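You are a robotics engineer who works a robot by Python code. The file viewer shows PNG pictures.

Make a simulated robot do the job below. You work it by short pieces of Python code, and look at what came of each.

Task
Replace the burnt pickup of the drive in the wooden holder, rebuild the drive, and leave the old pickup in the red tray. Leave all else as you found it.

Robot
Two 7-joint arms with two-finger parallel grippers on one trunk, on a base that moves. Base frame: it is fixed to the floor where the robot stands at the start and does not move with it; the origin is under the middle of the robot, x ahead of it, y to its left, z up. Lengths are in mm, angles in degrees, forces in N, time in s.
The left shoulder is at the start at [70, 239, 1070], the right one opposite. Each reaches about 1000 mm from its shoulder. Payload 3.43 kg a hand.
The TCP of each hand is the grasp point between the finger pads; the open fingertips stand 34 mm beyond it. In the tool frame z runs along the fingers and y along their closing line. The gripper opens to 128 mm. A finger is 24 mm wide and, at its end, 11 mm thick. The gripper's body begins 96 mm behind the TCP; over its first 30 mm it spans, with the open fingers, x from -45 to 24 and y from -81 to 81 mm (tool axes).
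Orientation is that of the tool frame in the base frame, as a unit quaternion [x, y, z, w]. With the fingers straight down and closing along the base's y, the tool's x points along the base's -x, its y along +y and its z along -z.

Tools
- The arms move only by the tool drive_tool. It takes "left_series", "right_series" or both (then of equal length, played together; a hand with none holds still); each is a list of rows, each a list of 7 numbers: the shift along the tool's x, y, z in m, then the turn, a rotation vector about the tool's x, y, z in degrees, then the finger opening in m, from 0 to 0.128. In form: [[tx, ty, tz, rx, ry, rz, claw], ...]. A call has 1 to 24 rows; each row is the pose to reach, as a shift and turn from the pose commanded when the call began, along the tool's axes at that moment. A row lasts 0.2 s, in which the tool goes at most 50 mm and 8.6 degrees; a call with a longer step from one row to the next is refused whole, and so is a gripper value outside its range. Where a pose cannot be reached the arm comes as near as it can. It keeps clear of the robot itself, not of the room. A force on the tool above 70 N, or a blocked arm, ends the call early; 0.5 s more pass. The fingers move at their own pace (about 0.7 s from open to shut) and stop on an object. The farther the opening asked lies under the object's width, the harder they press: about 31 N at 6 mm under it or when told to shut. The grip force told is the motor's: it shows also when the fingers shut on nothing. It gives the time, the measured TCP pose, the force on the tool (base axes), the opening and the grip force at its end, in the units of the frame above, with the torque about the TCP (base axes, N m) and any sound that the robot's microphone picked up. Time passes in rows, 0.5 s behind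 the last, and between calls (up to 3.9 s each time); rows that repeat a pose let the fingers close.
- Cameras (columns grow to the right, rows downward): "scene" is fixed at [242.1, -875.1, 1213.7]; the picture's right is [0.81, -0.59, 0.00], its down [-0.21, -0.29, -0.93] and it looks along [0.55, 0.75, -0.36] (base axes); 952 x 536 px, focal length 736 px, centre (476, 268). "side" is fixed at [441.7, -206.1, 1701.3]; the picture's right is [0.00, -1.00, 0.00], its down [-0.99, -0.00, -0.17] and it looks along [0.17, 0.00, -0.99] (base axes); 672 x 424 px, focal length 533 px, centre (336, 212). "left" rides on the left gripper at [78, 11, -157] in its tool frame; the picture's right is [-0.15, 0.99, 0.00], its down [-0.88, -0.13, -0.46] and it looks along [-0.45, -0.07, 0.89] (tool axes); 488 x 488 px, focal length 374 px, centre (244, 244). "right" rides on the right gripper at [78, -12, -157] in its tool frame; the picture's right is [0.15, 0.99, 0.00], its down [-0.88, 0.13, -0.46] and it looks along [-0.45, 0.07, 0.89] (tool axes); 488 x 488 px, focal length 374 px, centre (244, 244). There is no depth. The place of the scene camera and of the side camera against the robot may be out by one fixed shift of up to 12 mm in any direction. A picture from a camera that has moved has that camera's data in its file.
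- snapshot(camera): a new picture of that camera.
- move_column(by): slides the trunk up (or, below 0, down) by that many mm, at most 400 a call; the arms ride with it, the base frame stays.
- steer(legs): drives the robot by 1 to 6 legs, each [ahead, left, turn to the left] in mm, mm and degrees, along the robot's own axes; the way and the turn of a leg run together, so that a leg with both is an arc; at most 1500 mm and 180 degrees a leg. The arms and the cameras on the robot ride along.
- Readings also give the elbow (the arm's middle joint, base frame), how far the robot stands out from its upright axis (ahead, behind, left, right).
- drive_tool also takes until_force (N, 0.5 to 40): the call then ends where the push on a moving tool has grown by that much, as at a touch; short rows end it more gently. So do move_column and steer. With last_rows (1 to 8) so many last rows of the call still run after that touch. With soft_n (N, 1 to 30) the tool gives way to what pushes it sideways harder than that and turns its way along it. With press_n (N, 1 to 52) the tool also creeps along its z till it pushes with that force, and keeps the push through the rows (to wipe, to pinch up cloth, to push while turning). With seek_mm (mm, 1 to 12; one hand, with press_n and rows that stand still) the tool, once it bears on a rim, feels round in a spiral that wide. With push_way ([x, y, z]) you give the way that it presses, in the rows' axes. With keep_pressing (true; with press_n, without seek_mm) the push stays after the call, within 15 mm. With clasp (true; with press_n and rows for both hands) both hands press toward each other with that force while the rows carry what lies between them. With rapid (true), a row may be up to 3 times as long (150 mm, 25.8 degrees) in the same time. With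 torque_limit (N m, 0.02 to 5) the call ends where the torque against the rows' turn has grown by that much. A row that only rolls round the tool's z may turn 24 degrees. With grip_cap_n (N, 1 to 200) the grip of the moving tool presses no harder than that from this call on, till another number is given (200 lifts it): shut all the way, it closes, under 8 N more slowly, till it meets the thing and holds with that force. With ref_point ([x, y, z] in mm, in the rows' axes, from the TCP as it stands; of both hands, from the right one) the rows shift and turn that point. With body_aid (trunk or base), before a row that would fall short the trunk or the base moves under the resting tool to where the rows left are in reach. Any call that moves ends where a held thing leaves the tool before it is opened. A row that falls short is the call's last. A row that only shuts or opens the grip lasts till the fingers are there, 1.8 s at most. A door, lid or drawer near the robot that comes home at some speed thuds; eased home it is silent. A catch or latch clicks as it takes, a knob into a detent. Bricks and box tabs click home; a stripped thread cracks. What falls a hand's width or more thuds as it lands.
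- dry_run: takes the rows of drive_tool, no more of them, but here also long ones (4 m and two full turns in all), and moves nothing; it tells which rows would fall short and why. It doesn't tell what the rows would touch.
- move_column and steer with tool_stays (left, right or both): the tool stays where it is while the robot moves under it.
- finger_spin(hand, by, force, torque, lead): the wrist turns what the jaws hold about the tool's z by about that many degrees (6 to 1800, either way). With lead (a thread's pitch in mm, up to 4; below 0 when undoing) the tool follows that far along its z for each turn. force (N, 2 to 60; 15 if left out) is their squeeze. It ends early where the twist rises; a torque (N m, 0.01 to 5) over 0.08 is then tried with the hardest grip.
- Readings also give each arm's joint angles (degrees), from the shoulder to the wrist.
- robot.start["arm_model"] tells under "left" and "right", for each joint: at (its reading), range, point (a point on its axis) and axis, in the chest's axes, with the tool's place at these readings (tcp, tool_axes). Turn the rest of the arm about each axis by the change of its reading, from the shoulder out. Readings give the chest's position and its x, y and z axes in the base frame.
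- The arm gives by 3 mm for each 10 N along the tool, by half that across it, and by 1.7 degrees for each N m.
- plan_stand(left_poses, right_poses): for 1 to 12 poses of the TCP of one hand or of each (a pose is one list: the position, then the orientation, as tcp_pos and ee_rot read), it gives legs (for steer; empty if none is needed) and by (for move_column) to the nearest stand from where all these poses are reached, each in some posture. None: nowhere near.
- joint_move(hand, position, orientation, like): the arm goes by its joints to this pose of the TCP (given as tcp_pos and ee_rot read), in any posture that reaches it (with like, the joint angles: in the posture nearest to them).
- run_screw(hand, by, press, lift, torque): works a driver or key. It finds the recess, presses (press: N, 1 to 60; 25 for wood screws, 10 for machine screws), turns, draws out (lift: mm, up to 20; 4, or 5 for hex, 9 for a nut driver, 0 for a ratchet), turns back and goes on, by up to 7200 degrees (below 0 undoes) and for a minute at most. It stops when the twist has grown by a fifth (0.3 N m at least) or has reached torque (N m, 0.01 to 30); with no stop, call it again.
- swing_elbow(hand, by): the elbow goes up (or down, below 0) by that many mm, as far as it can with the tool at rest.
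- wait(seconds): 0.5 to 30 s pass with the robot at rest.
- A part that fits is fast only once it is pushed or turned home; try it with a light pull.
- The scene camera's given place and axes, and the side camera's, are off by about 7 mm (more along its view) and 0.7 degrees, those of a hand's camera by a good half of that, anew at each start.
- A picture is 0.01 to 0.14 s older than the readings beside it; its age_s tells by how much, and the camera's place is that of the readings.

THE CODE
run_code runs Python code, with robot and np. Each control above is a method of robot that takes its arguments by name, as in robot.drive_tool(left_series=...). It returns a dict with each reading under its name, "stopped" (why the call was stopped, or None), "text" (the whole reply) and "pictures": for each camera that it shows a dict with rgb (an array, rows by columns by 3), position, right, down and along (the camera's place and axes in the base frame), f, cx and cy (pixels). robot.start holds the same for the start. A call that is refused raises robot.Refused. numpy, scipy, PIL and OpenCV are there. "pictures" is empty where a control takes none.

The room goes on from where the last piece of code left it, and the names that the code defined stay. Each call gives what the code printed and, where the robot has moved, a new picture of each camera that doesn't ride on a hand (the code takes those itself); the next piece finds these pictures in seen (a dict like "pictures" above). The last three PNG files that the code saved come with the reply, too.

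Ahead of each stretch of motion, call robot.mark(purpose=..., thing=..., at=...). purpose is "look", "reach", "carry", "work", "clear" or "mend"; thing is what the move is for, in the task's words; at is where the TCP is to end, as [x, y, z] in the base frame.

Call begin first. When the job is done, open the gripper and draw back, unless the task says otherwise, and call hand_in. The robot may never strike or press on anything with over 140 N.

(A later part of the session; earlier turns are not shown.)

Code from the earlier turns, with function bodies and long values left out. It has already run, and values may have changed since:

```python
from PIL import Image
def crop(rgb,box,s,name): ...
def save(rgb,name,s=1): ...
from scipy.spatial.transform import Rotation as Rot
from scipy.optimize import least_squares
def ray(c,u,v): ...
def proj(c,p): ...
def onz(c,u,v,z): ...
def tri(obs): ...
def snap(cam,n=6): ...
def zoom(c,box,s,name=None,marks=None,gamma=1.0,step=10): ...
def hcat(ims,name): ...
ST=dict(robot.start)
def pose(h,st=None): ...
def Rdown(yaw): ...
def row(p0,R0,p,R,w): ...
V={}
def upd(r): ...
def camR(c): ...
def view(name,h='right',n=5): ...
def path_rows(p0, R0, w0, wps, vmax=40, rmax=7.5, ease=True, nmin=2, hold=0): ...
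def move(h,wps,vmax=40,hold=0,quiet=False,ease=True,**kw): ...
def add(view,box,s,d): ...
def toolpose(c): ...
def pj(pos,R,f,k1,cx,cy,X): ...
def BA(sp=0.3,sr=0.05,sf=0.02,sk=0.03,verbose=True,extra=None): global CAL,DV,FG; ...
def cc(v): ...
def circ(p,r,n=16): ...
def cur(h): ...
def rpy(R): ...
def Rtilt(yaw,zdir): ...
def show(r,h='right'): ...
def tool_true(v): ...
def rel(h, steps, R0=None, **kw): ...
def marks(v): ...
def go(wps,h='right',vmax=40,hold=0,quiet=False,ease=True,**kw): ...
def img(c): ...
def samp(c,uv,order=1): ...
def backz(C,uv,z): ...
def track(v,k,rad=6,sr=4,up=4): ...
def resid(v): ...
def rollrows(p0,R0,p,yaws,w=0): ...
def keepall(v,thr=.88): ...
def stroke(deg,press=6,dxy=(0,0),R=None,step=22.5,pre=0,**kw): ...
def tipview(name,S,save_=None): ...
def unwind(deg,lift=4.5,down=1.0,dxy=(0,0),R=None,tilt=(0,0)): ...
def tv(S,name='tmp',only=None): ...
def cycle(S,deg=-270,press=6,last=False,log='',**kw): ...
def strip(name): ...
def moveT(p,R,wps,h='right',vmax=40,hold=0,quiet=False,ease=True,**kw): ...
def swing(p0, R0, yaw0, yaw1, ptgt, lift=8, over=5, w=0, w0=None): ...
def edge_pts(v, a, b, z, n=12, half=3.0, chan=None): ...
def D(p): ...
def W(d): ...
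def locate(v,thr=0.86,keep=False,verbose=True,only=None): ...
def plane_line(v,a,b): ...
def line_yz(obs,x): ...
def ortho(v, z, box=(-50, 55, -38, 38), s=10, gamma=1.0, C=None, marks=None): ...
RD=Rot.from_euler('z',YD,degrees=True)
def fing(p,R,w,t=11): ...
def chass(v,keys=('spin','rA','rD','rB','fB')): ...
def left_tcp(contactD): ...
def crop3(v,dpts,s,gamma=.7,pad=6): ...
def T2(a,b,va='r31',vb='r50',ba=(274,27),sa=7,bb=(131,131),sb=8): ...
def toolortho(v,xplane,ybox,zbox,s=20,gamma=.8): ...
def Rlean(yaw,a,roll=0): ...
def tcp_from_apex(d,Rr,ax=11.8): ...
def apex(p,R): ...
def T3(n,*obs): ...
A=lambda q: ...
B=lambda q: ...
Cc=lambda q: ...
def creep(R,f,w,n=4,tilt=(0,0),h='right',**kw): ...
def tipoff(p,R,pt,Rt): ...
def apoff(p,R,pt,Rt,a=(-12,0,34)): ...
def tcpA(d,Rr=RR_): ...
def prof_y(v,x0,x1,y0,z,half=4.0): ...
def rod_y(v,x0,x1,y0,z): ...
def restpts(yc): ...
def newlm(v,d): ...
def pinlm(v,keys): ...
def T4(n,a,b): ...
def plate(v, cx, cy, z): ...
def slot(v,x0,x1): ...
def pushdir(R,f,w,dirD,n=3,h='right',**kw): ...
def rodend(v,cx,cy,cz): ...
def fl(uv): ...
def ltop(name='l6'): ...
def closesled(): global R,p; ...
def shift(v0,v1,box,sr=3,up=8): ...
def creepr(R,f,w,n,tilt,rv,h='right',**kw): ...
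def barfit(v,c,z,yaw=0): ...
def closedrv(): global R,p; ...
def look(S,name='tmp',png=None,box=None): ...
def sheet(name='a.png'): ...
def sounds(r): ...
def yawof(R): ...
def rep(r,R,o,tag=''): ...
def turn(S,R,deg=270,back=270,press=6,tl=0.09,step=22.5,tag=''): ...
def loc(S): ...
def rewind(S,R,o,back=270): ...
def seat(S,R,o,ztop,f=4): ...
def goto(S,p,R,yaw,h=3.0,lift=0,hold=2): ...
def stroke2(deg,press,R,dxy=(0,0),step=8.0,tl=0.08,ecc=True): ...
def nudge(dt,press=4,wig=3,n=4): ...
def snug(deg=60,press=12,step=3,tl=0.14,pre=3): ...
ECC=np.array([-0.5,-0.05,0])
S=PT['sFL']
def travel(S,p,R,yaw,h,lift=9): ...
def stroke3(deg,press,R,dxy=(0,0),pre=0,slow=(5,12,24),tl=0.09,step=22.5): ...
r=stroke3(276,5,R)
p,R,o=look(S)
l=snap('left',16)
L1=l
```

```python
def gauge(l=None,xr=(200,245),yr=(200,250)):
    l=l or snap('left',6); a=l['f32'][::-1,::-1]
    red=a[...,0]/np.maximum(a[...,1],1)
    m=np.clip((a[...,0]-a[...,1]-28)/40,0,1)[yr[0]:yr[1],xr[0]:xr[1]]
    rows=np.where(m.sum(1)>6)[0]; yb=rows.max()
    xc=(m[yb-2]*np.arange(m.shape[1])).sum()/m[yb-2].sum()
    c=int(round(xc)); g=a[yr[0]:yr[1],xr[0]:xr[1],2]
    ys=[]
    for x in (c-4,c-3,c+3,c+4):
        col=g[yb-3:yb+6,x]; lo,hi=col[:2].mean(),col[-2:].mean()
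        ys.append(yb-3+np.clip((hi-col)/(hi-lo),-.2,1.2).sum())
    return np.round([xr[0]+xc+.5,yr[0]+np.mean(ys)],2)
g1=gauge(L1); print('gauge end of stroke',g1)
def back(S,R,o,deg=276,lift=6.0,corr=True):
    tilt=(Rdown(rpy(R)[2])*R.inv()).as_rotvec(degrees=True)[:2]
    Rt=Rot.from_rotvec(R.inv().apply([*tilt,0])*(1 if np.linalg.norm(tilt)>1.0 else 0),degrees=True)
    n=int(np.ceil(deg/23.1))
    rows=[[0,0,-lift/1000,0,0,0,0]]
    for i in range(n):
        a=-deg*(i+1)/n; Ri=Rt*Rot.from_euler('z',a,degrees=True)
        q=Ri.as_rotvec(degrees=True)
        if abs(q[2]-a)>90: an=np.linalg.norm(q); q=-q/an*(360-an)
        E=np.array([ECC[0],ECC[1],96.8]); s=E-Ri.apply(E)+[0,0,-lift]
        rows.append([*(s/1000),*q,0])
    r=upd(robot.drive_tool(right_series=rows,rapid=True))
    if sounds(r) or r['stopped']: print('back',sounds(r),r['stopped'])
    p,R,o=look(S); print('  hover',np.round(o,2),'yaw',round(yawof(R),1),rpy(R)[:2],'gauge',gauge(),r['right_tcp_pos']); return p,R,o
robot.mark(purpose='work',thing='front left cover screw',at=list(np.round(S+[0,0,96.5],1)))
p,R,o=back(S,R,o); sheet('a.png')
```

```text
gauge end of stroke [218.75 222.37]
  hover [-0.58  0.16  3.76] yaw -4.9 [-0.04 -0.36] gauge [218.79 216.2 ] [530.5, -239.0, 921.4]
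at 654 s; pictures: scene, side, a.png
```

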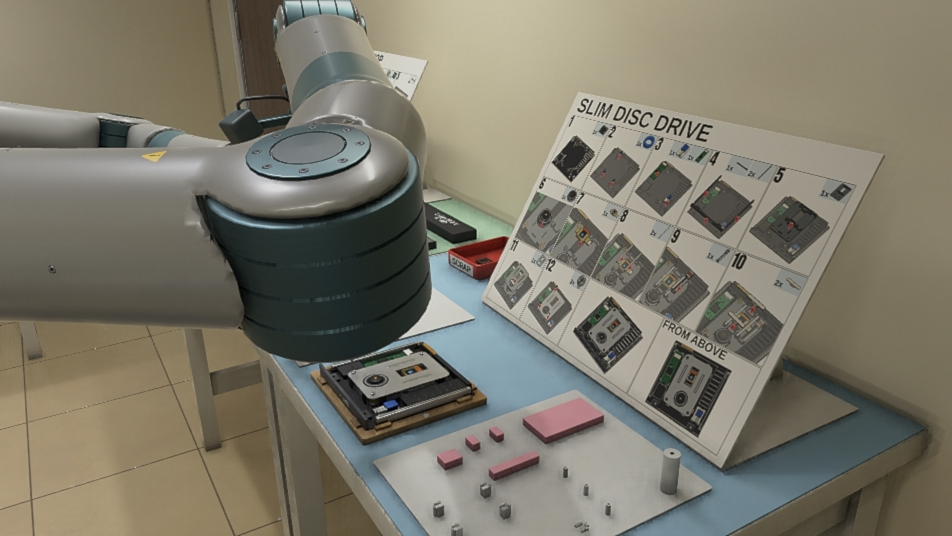

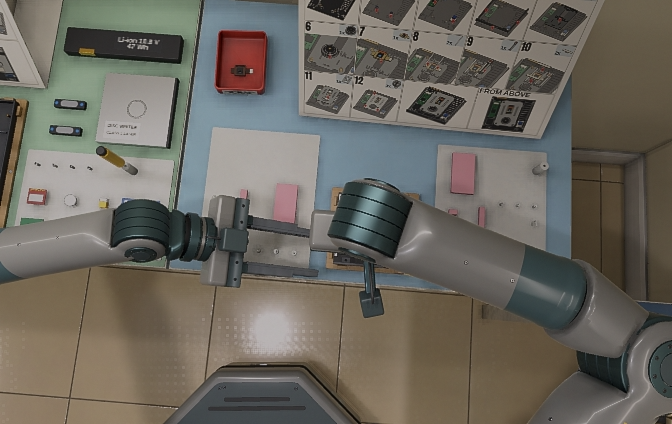

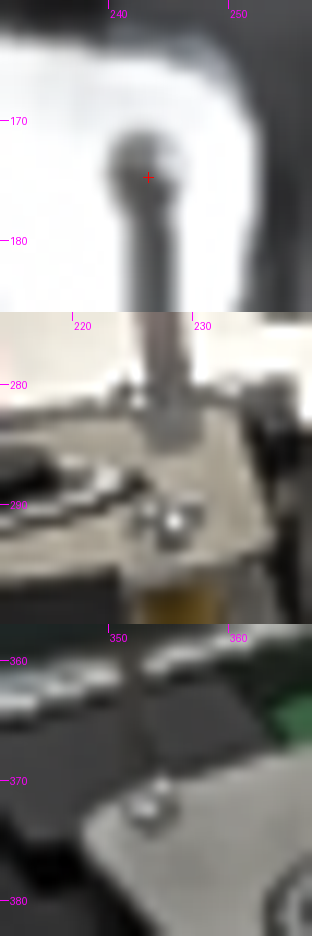

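```python
def seat2(S,R,o,h,f=4):
    h=max(h,0.8)
    n=int(np.clip(np.ceil((np.hypot(h,np.hypot(o[0],o[1]))+2.6)/1.3),3,7))
    wy=R.inv().apply(RD.apply([-o[0]/(h+.4),-o[1]/(h+.4),-1.0])); wy/=np.linalg.norm(wy)
    r=upd(robot.drive_tool(right_series=[[0]*7]*n,press_n=f,push_way=list(wy)))
    p,R,o=look(S); print('  seat',np.round(o,2),'gauge',gauge(),r['right_tcp_pos'],r['right_ft_force']); return p,R,o
p,R,o=seat2(S,R,o,2.8)
r=stroke3(276,6,R)
p,R,o=look(S); rep(r,R,o,'FL2'); print(r['right_tcp_pos'],gauge()); sheet('a.png')
```

```text
seat [0.04 0.23 1.08] gauge [217.54 220.76] [530.6, -238.1, 918.2] [-0.1, 0.0, 4.1]
FL2 t 659.7 off [ 0.4   0.34 -0.67] yaw -281.0 tilt [-0.35 -0.04] F [0.6, -0.3, 3.4] T [-0.01, 0.07, 0.01] None []
[532.7, -238.9, 917.1] [217.56 223.09]
at 660 s; pictures: scene, side, a.png
```

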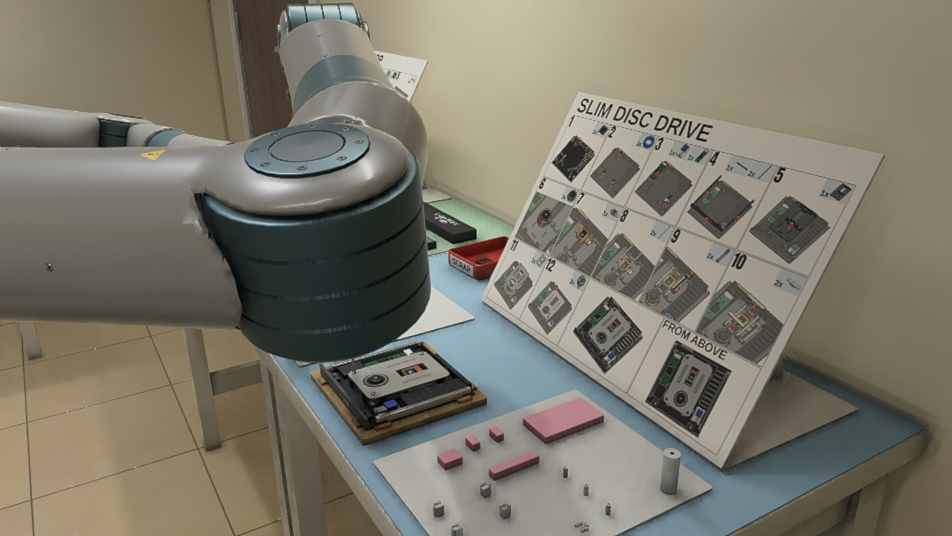

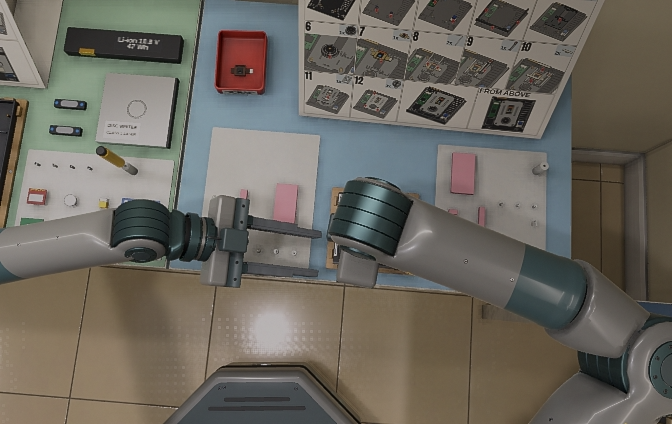

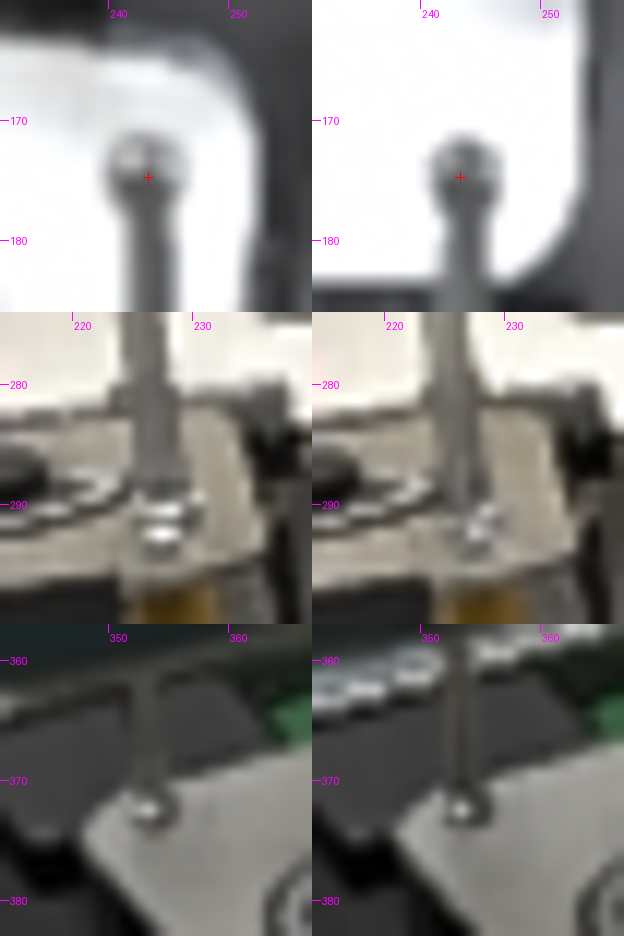

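```python
p,R,o=back(S,R,o)
g=gauge(); h=(221.3-g[1])*.72
p,R,o=seat2(S,R,o,h)
r=stroke3(276,7,R)
p,R,o=look(S); rep(r,R,o,'FL3'); print(r['right_tcp_pos'],gauge()); sheet('a.png')
```

```text
hover [0.1  0.26 4.7 ] yaw -4.7 [-0.18 -0.06] gauge [216.9  215.89] [531.3, -237.9, 920.7]
  seat [-0.6  -0.14  0.89] gauge [218.   221.06] [531.8, -238.4, 917.0] [0.0, -0.7, 4.0]
FL3 t 668.4 off [ 0.29 -0.33  0.4 ] yaw -280.6 tilt [-0.42  0.31] F [-0.7, -1.8, 6.5] T [-0.15, -0.02, -0.01] None []
[531.2, -238.3, 916.9] [217.83 221.54]
at 668 s; pictures: scene, side, a.png
```

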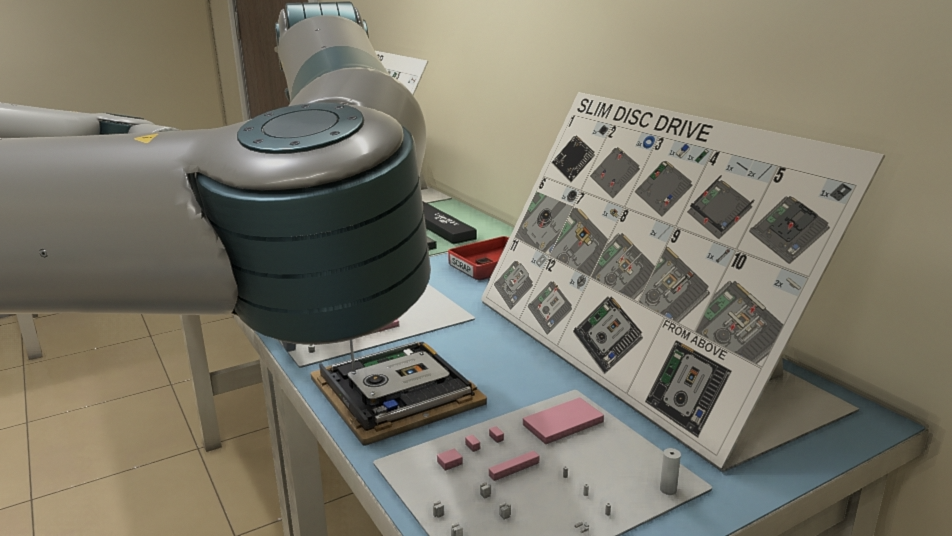

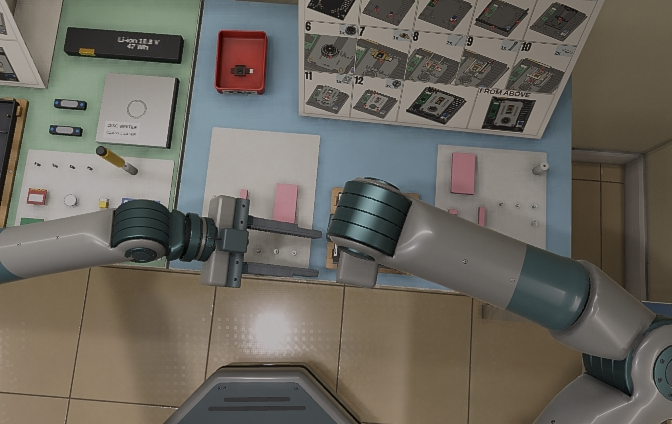

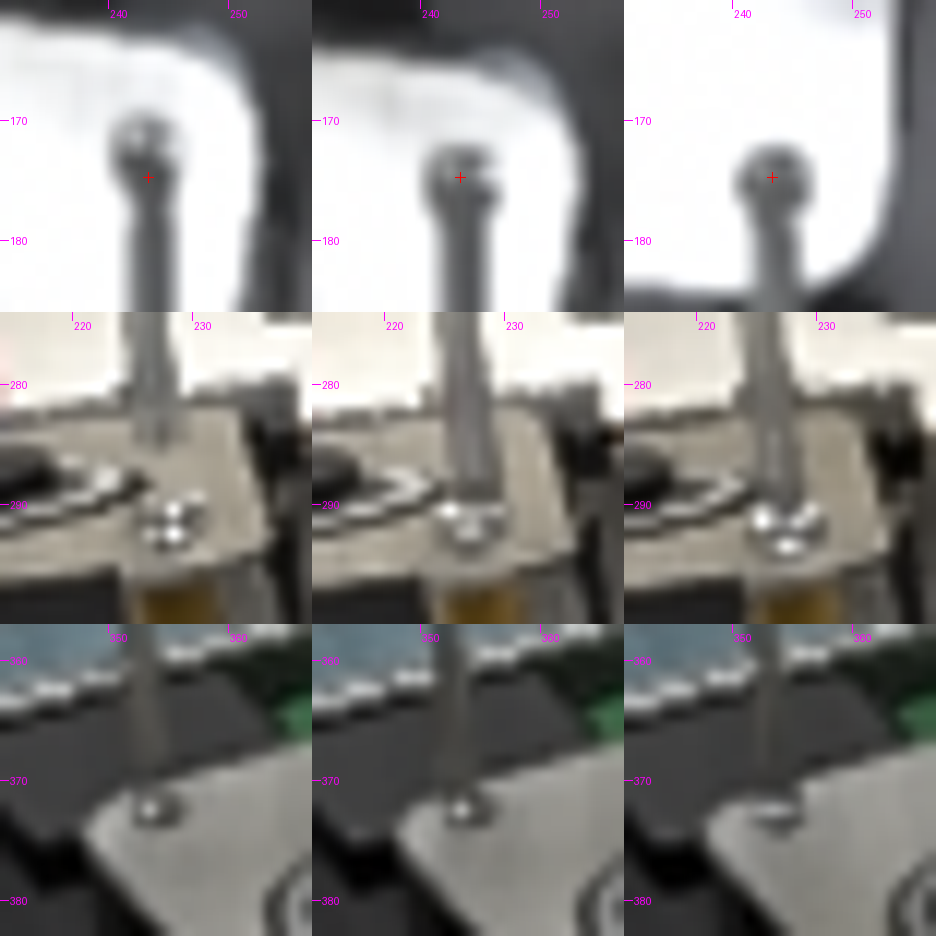

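```python
def headc(v='tmp',c0=(243.6,174.2)):
    g=V[v]['f32'].mean(2)
    from scipy.ndimage import map_coordinates
    c=np.array(c0,float)
    for it in range(3):
        P=[]
        for a in np.radians(np.arange(-120,121,10)):
            d=np.array([np.sin(a),-np.cos(a)]); rs=np.arange(1.5,6.01,.1)
            I=map_coordinates(g,[c[1]+d[1]*rs-.5,c[0]+d[0]*rs-.5],order=3,mode='nearest')
            bg=np.median(I[-10:]); k=np.where(I<bg-0.16*bg)[0]
            if len(k) and k.max()<len(rs)-8 and I[:k.max()+1].min()<bg*.75: P.append(c+d*rs[k.max()])
        P=np.array(P)
        if len(P)<6: return None
        s=least_squares(lambda x:(np.linalg.norm(P-x,axis=1)-3.35),c,loss='cauchy',f_scale=.25); c=s.x
    return np.round(c,2),len(P)
print(headc(), headc('q1'))
p,R,o=back(S,R,o); print(headc(c0=(243.6,172.5)))
g=gauge(); h=(221.5-g[1])*.72
p,R,o=seat2(S,R,o,h,f=3); print(headc()); sheet('a.png')
```

```text
(array([243.58, 175.29]), 25) (array([244.39, 173.99]), 18)
  hover [-0.53 -1.3   3.78] yaw -5.0 [-0.31 -0.07] gauge [218.18 217.1 ] [531.1, -239.5, 920.6]
(array([244.89, 174.45]), 25)
  seat [ 0.13 -0.03  0.47] gauge [216.78 221.76] [531.9, -238.6, 917.1] [-1.3, -0.2, 5.2]
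(array([243.43, 174.18]), 25)
at 673 s; pictures: scene, side, a.png
```

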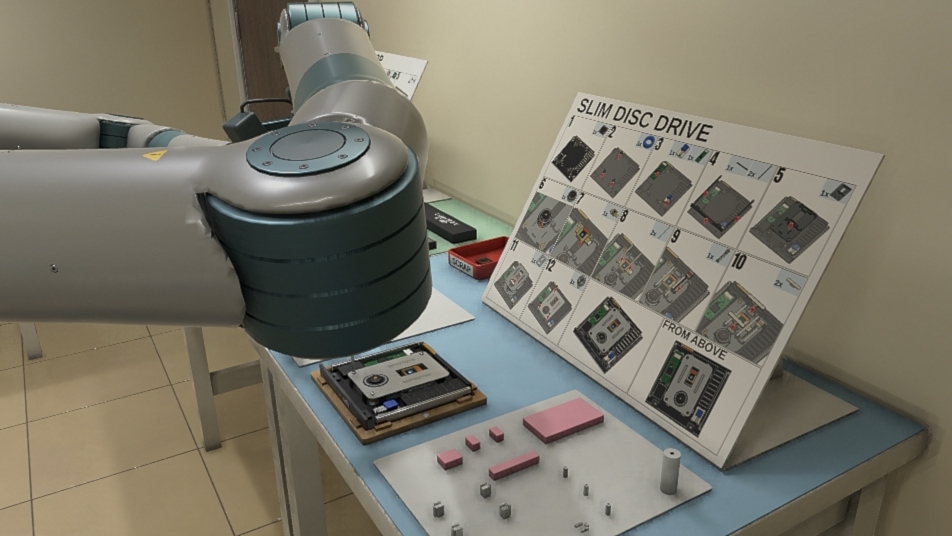

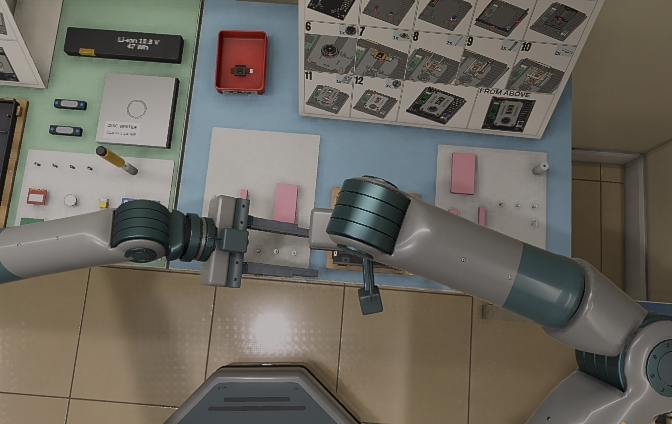

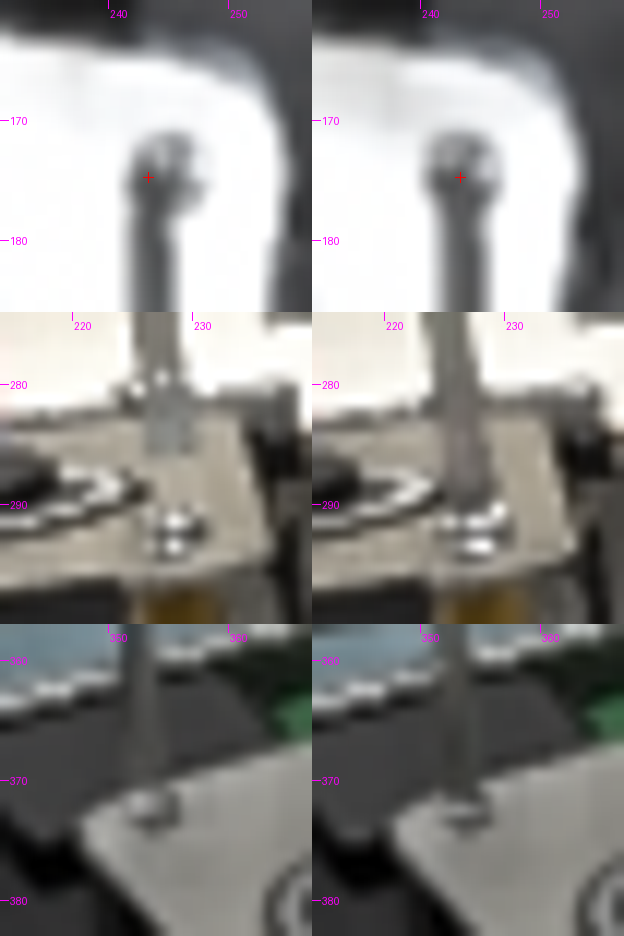

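```python
r=stroke3(276,8,R,tl=0.08)
p,R,o=look(S); rep(r,R,o,'FL4'); print(r['right_tcp_pos'],gauge(),headc()); sheet('a.png')
```

```text
FL4 t 677.2 off [ 0.22  0.18 -0.23] yaw -280.4 tilt [-0.22  0.29] F [-0.5, -0.7, 7.7] T [-0.1, 0.06, 0.02] None []
[532.7, -238.6, 918.4] [217.35 221.92] (array([243.64, 174.37]), 25)
at 677 s; pictures: scene, side, a.png
```

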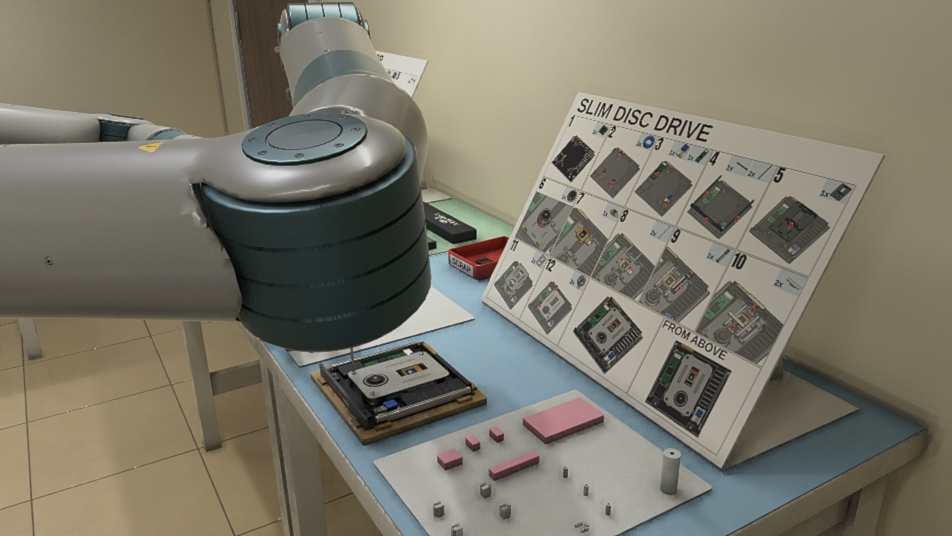

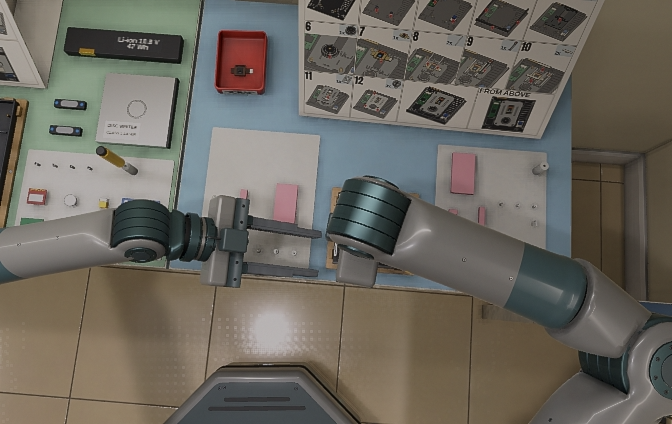

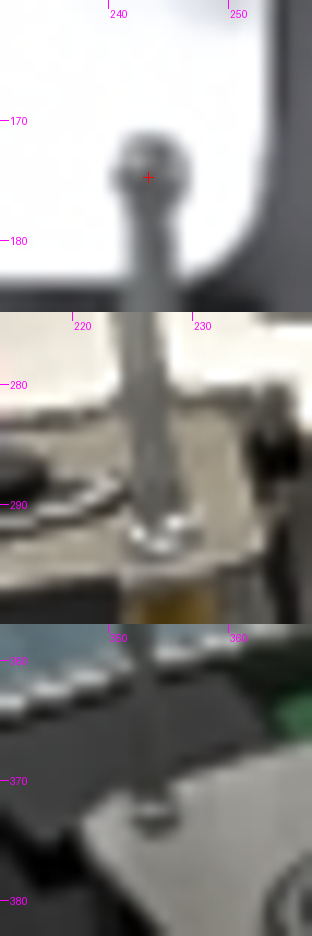

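```python
import cv2
def lshift(l,ref,box):
    a=l['f32'][::-1,::-1].mean(2).astype(np.float32); b=ref['f32'][::-1,::-1].mean(2).astype(np.float32)
    from scipy.ndimage import map_coordinates
    Y,X=np.mgrid[box[1]:box[3],box[0]:box[2]]
    T=b[Y,X]; T=(T-T.mean())/T.std()
    def f(s):
        I=map_coordinates(a,[Y+s[1],X+s[0]],order=3); return ((I-I.mean())/I.std()-T).ravel()
    return np.round(least_squares(f,[0,0],diff_step=None,x_scale=1,method='lm',).x,2)
l=snap('left',16)
for b in [(206,293,240,304),(232,280,242,300),(240,275,265,310)]: print(b,lshift(l,L1,b))
view('q2',n=24)
ims=[zoom(V['q2'],(234,164,254,184),22,step=2,gamma=1.0),zoom(l['f32'][::-1,::-1],(216,280,240,300),22,step=2),zoom(L1['f32'][::-1,::-1],(216,280,240,300),22,step=2)]
o_=Image.new('RGB',(440+528*2,440)); o_.paste(ims[0],(0,0)); o_.paste(ims[1],(440,0)); o_.paste(ims[2],(968,0)); o_.save('a.png')
print(ST['left_tcp_pos'],ST['chest position'])
```

```text
(206, 293, 240, 304) [-0.3   0.39]
(232, 280, 242, 300) [-0.08  0.19]
(240, 275, 265, 310) [-0.07  0.28]
[527.0, -143.8, 854.1] [4.3, -0.3, 1081.7]
at 677 s; pictures: a.png
```

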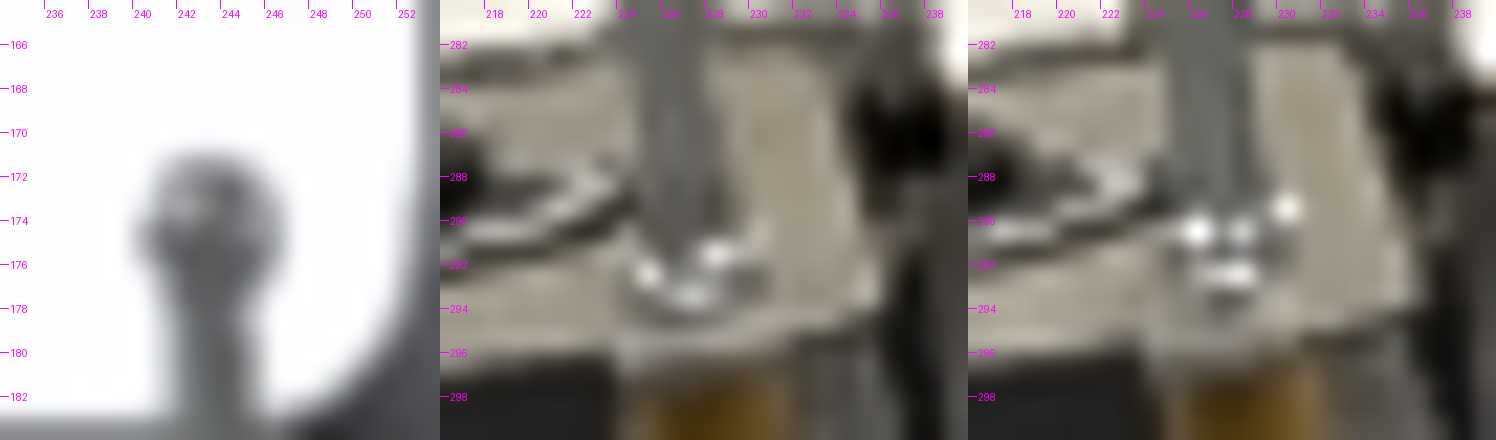

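```python
p,R,o=back(S,R,o,deg=257,lift=6.5); print(headc(c0=(243.6,172.5)))
g=gauge(); h=(221.9-g[1])*.72
p,R,o=seat2(S,R,o,h,f=3); print(headc()); sheet('a.png')
```

```text
hover [ 0.49 -0.89  2.8 ] yaw -23.5 [-0.01 -0.17] gauge [216.45 218.93] [532.6, -239.2, 919.2]
(array([244.32, 172.35]), 20)
  seat [0.1  0.64 0.34] gauge [217.37 221.79] [531.8, -236.9, 916.4] [-0.5, 0.0, 2.6]
(array([242.27, 174.45]), 25)
at 682 s; pictures: scene, side, a.png
```

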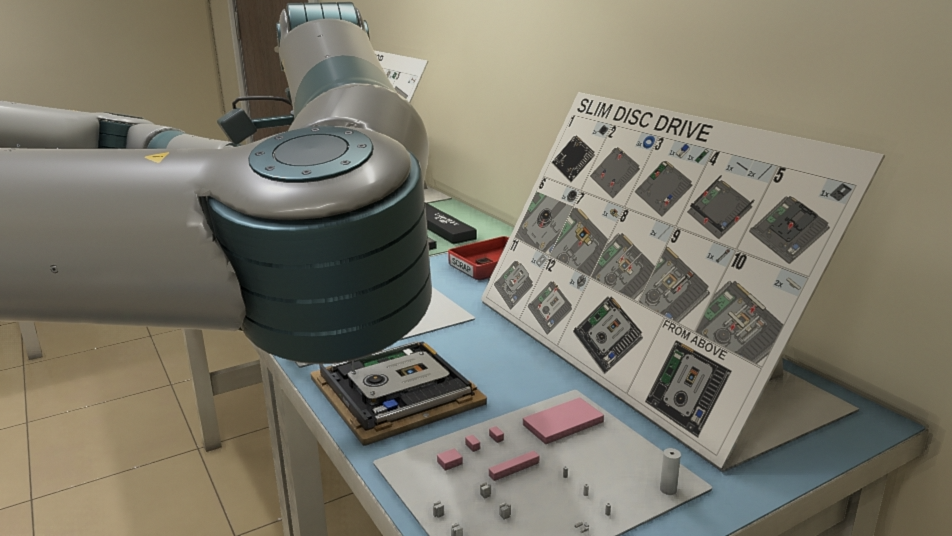

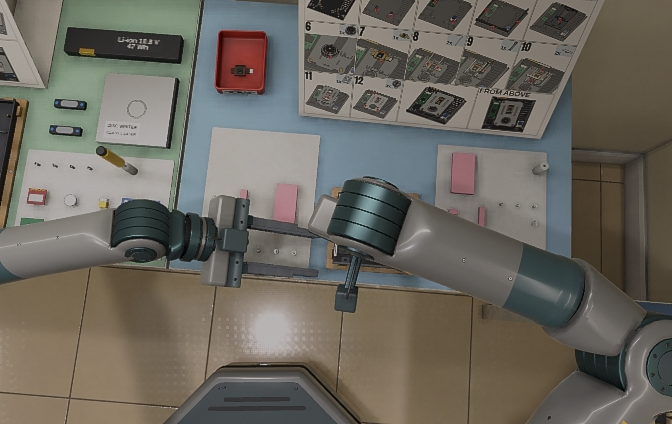

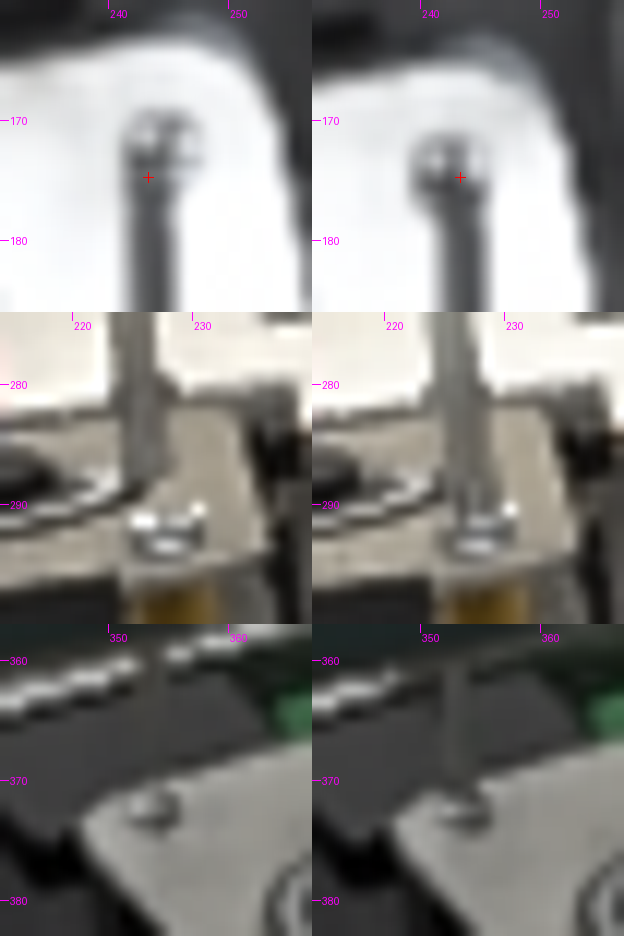

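```python
def dtool(hc,tgt=(243.6,174.15)):
    du,dv=np.array(hc)-tgt
    return 0.7*(du*np.array([.15,.99])+dv*np.array([-1.03,.15]))
dt=dtool(headc()[0]); print(dt)
r=nudge(dt*1.1,press=3,wig=2)
p,R,o=look(S); rep(r,R,o,'n'); print(r['right_tcp_pos'],gauge(),headc()); sheet('a.png')
```

```text
[-0.36 -0.89]
n t 683.1 off [0.04 0.51 0.17] yaw -23.4 tilt [-0.18 -0.45] F [-0.4, 0.5, 4.0] T [0.01, 0.0, -0.01] None []
[531.5, -236.8, 916.4] [218.09 221.73] (array([242.68, 174.32]), 21)
at 683 s; pictures: scene, side, a.png
```

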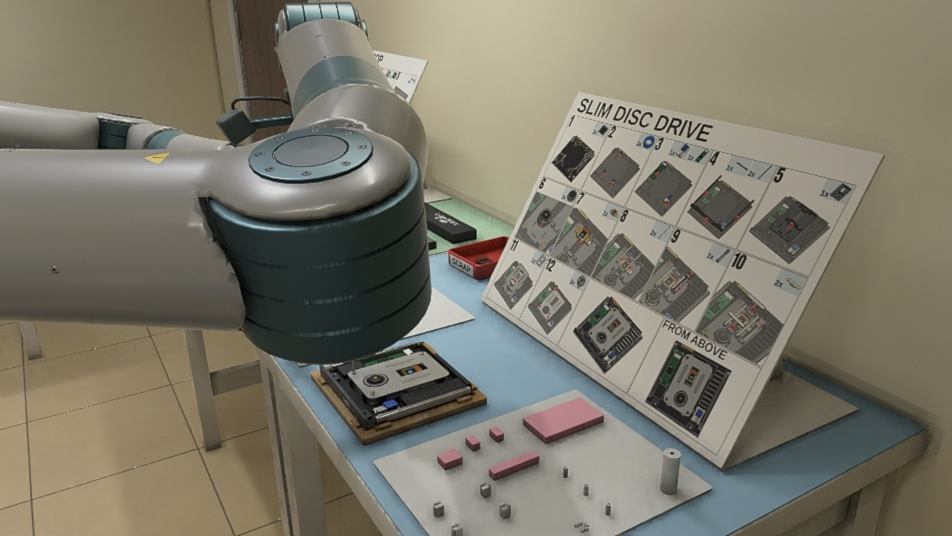

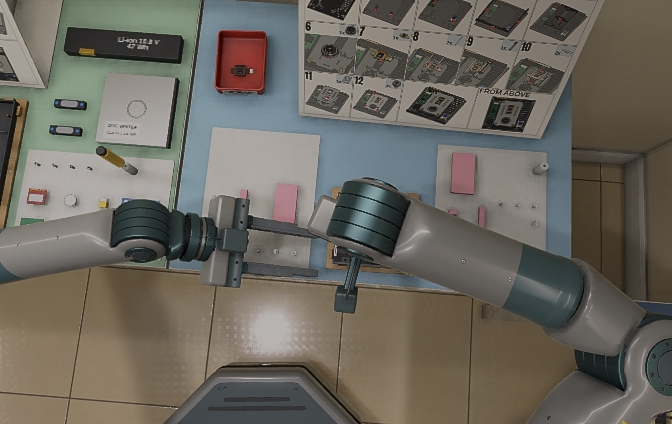

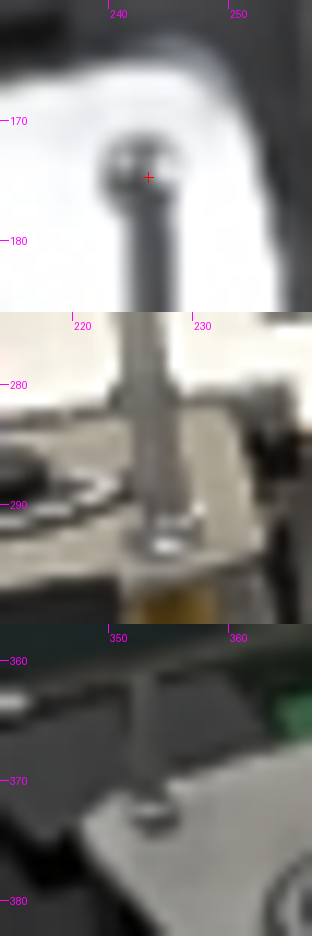

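```python
dt=dtool(headc()[0]); print(dt)
r=nudge(dt*1.3,press=3,wig=3)
p,R,o=look(S); rep(r,R,o,'n'); print(r['right_tcp_pos'],gauge(),headc()); sheet('a.png')
```

```text
[-0.22 -0.62]
n t 684.5 off [ 0.08 -0.24 -1.13] yaw -23.4 tilt [-0.09 -0.13] F [0.4, 0.9, 2.5] T [0.01, 0.02, -0.03] None []
[531.0, -238.3, 915.7] [218.01 223.8 ] (array([243.34, 174.76]), 25)
at 684 s; pictures: scene, side, a.png
```

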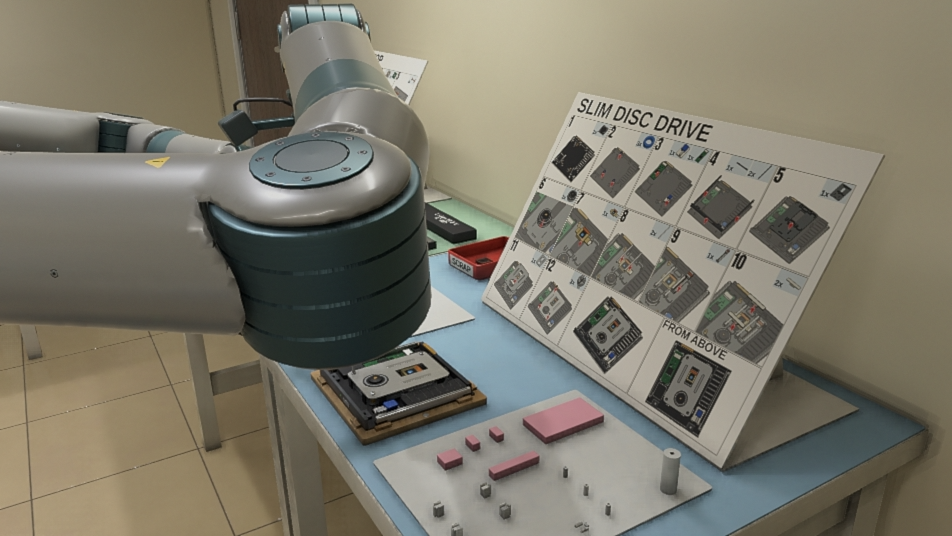

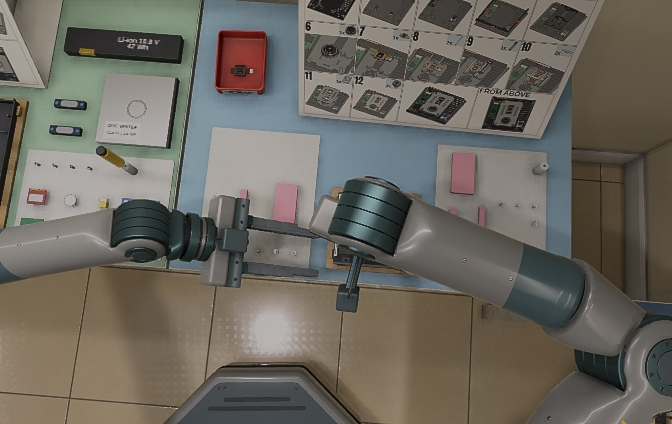

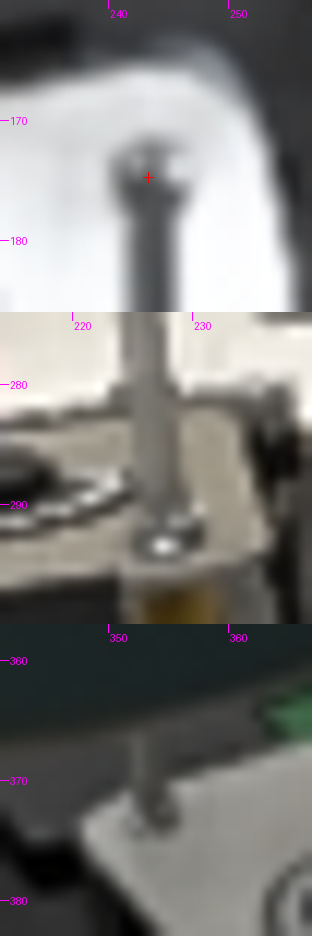

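```python
r=snug(deg=176,press=12,step=8,tl=0.125,pre=2)
p,R,o=look(S); rep(r,R,o,'FLs'); print(r['right_tcp_pos'],gauge(),headc()); sheet('a.png')
```

```text
FLs t 689.8 off [-0.03  0.3  -1.26] yaw -199.7 tilt [-0.24  0.31] F [-0.2, 0.2, 12.2] T [0.03, 0.02, 0.04] None []
[532.9, -239.2, 914.3] [218.71 224.41] (array([243.81, 174.8 ]), 23)
at 690 s; pictures: scene, side, a.png
```

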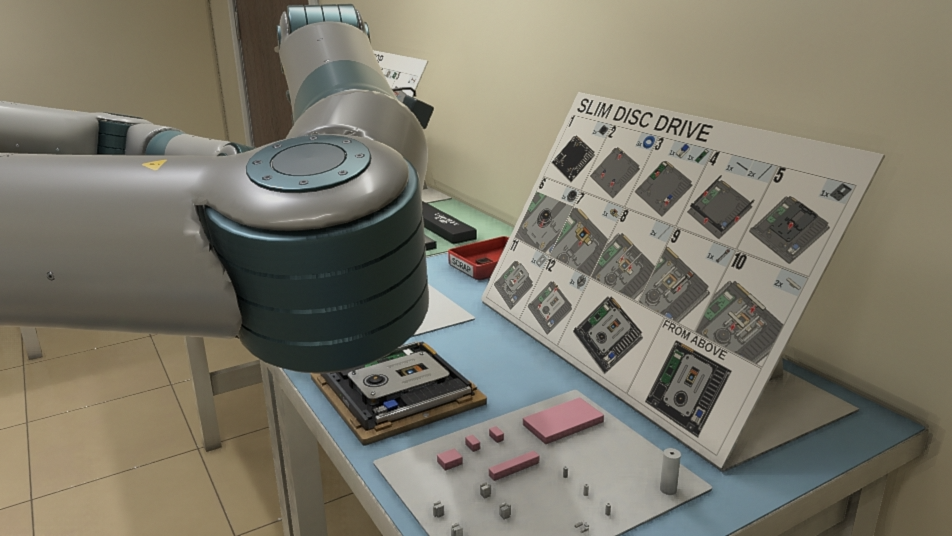

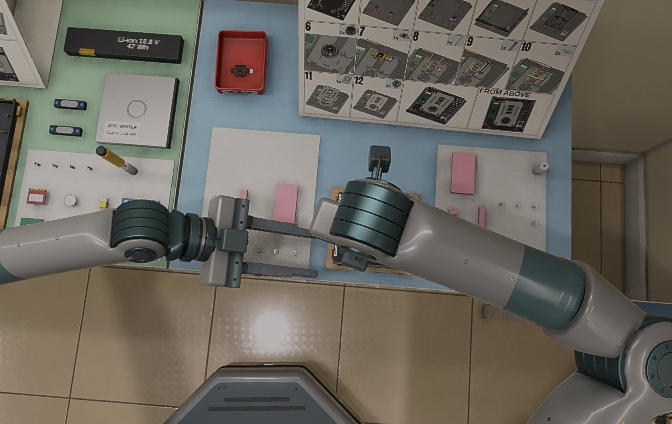

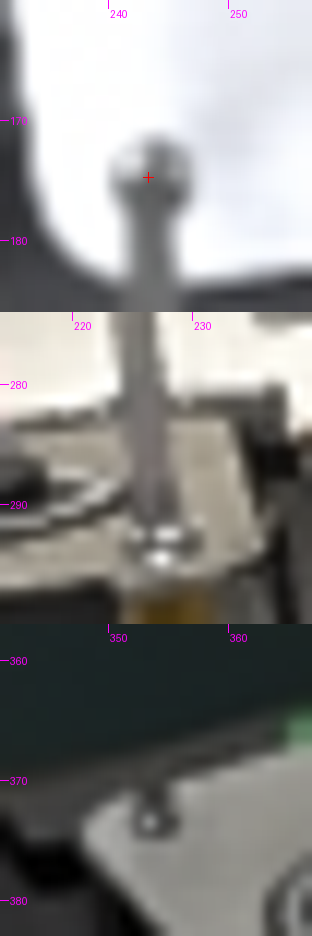

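```python
r=snug(deg=84,press=12,step=6,tl=0.11,pre=0)
p,R,o=look(S); rep(r,R,o,'FLs'); print(r['right_tcp_pos'],r['right_joint angles'],gauge(),headc()); sheet('a.png')
```

```text
FLs t 693.1 off [ 0.33  0.2  -1.76] yaw -283.4 tilt [-0.15  0.03] F [0.1, -0.4, 11.1] T [0.01, 0.04, 0.01] None []
[532.8, -239.5, 914.2] [87.6, 47.7, -75.9, 116.8, -86.1, 101.7, 172.7] [217.38 224.82] (array([243.63, 174.91]), 25)
at 693 s; pictures: scene, side, a.png
```

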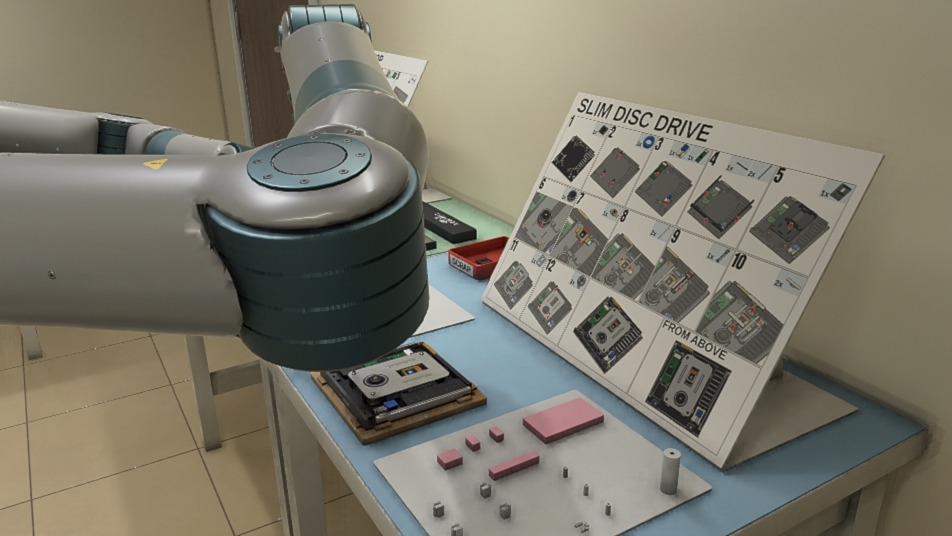

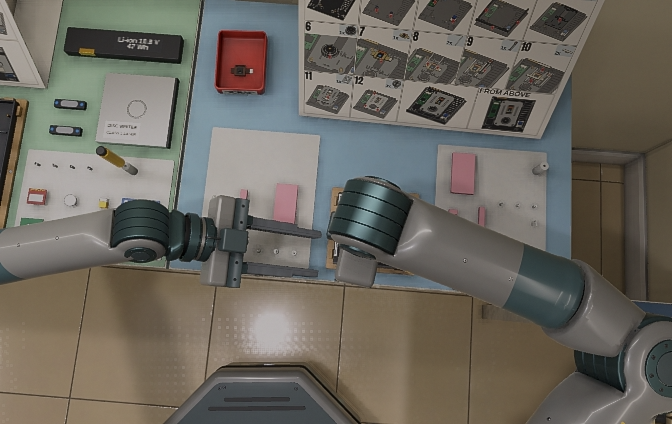

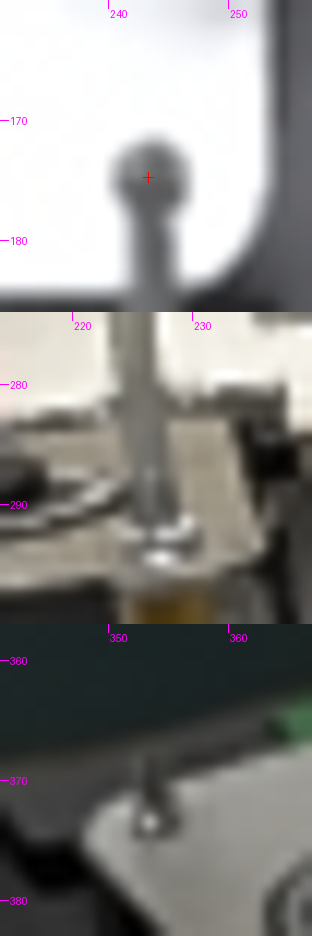

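```python
def seat3(S,R,gtop,f=3,maxn=3):
    g=gauge(); h=max((gtop-g[1])*.72,0.8)
    hc=headc(c0=(243.6,174.25-.43*h))
    dt=dtool(hc[0],(243.6,174.25-.43*h)); print('  h',round(h,2),'dt',np.round(dt,2))
    n=int(np.clip(np.ceil((np.hypot(h,np.linalg.norm(dt))+2.6)/1.3),3,7))
    wy=np.array([dt[0]*.85/(h+.4),dt[1]*.85/(h+.4),1.0]); wy/=np.linalg.norm(wy)
    r=upd(robot.drive_tool(right_series=[[0]*7]*n,press_n=f,push_way=list(wy)))
    p,R,o=look(S); g=gauge(); hc=headc(); print('  seat',np.round(o,2),'gauge',g,hc,r['right_ft_force'])
    k=0
    while g[1]<gtop+1.0 and k<maxn and hc is not None:
        dt=dtool(hc[0],(243.6,174.25)); nn=np.linalg.norm(dt)
        if nn<0.17 or nn>2.0: break
        r=nudge(dt*(1+0.3/nn),press=3,wig=3); k+=1
        p,R,o=look(S); g=gauge(); hc=headc(); print('  nudge',np.round(dt,2),'gauge',g,hc,r['right_ft_force'])
    return p,R,o,g[1]>=gtop+1.0
p,R,o=back(S,R,o,deg=270,lift=7.5)
p,R,o,inn=seat3(S,R,222.35); print(inn); sheet('a.png')
```

```text
hover [-0.35 -0.59 -0.3 ] yaw -13.8 [-0.36 -0.48] gauge [218.95 222.12] [529.6, -239.1, 916.9]
  h 0.8 dt [-0.71  0.41]
  seat [-0.44 -0.7  -0.05] gauge [218.65 222.23] (array([244.22, 174.99]), 22) [-0.5, -1.6, 3.0]
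  nudge [-0.47  0.51] gauge [216.57 224.23] (array([243.42, 174.85]), 21) [0.5, 0.1, -0.2]
True
at 699 s; pictures: scene, side, a.png
```

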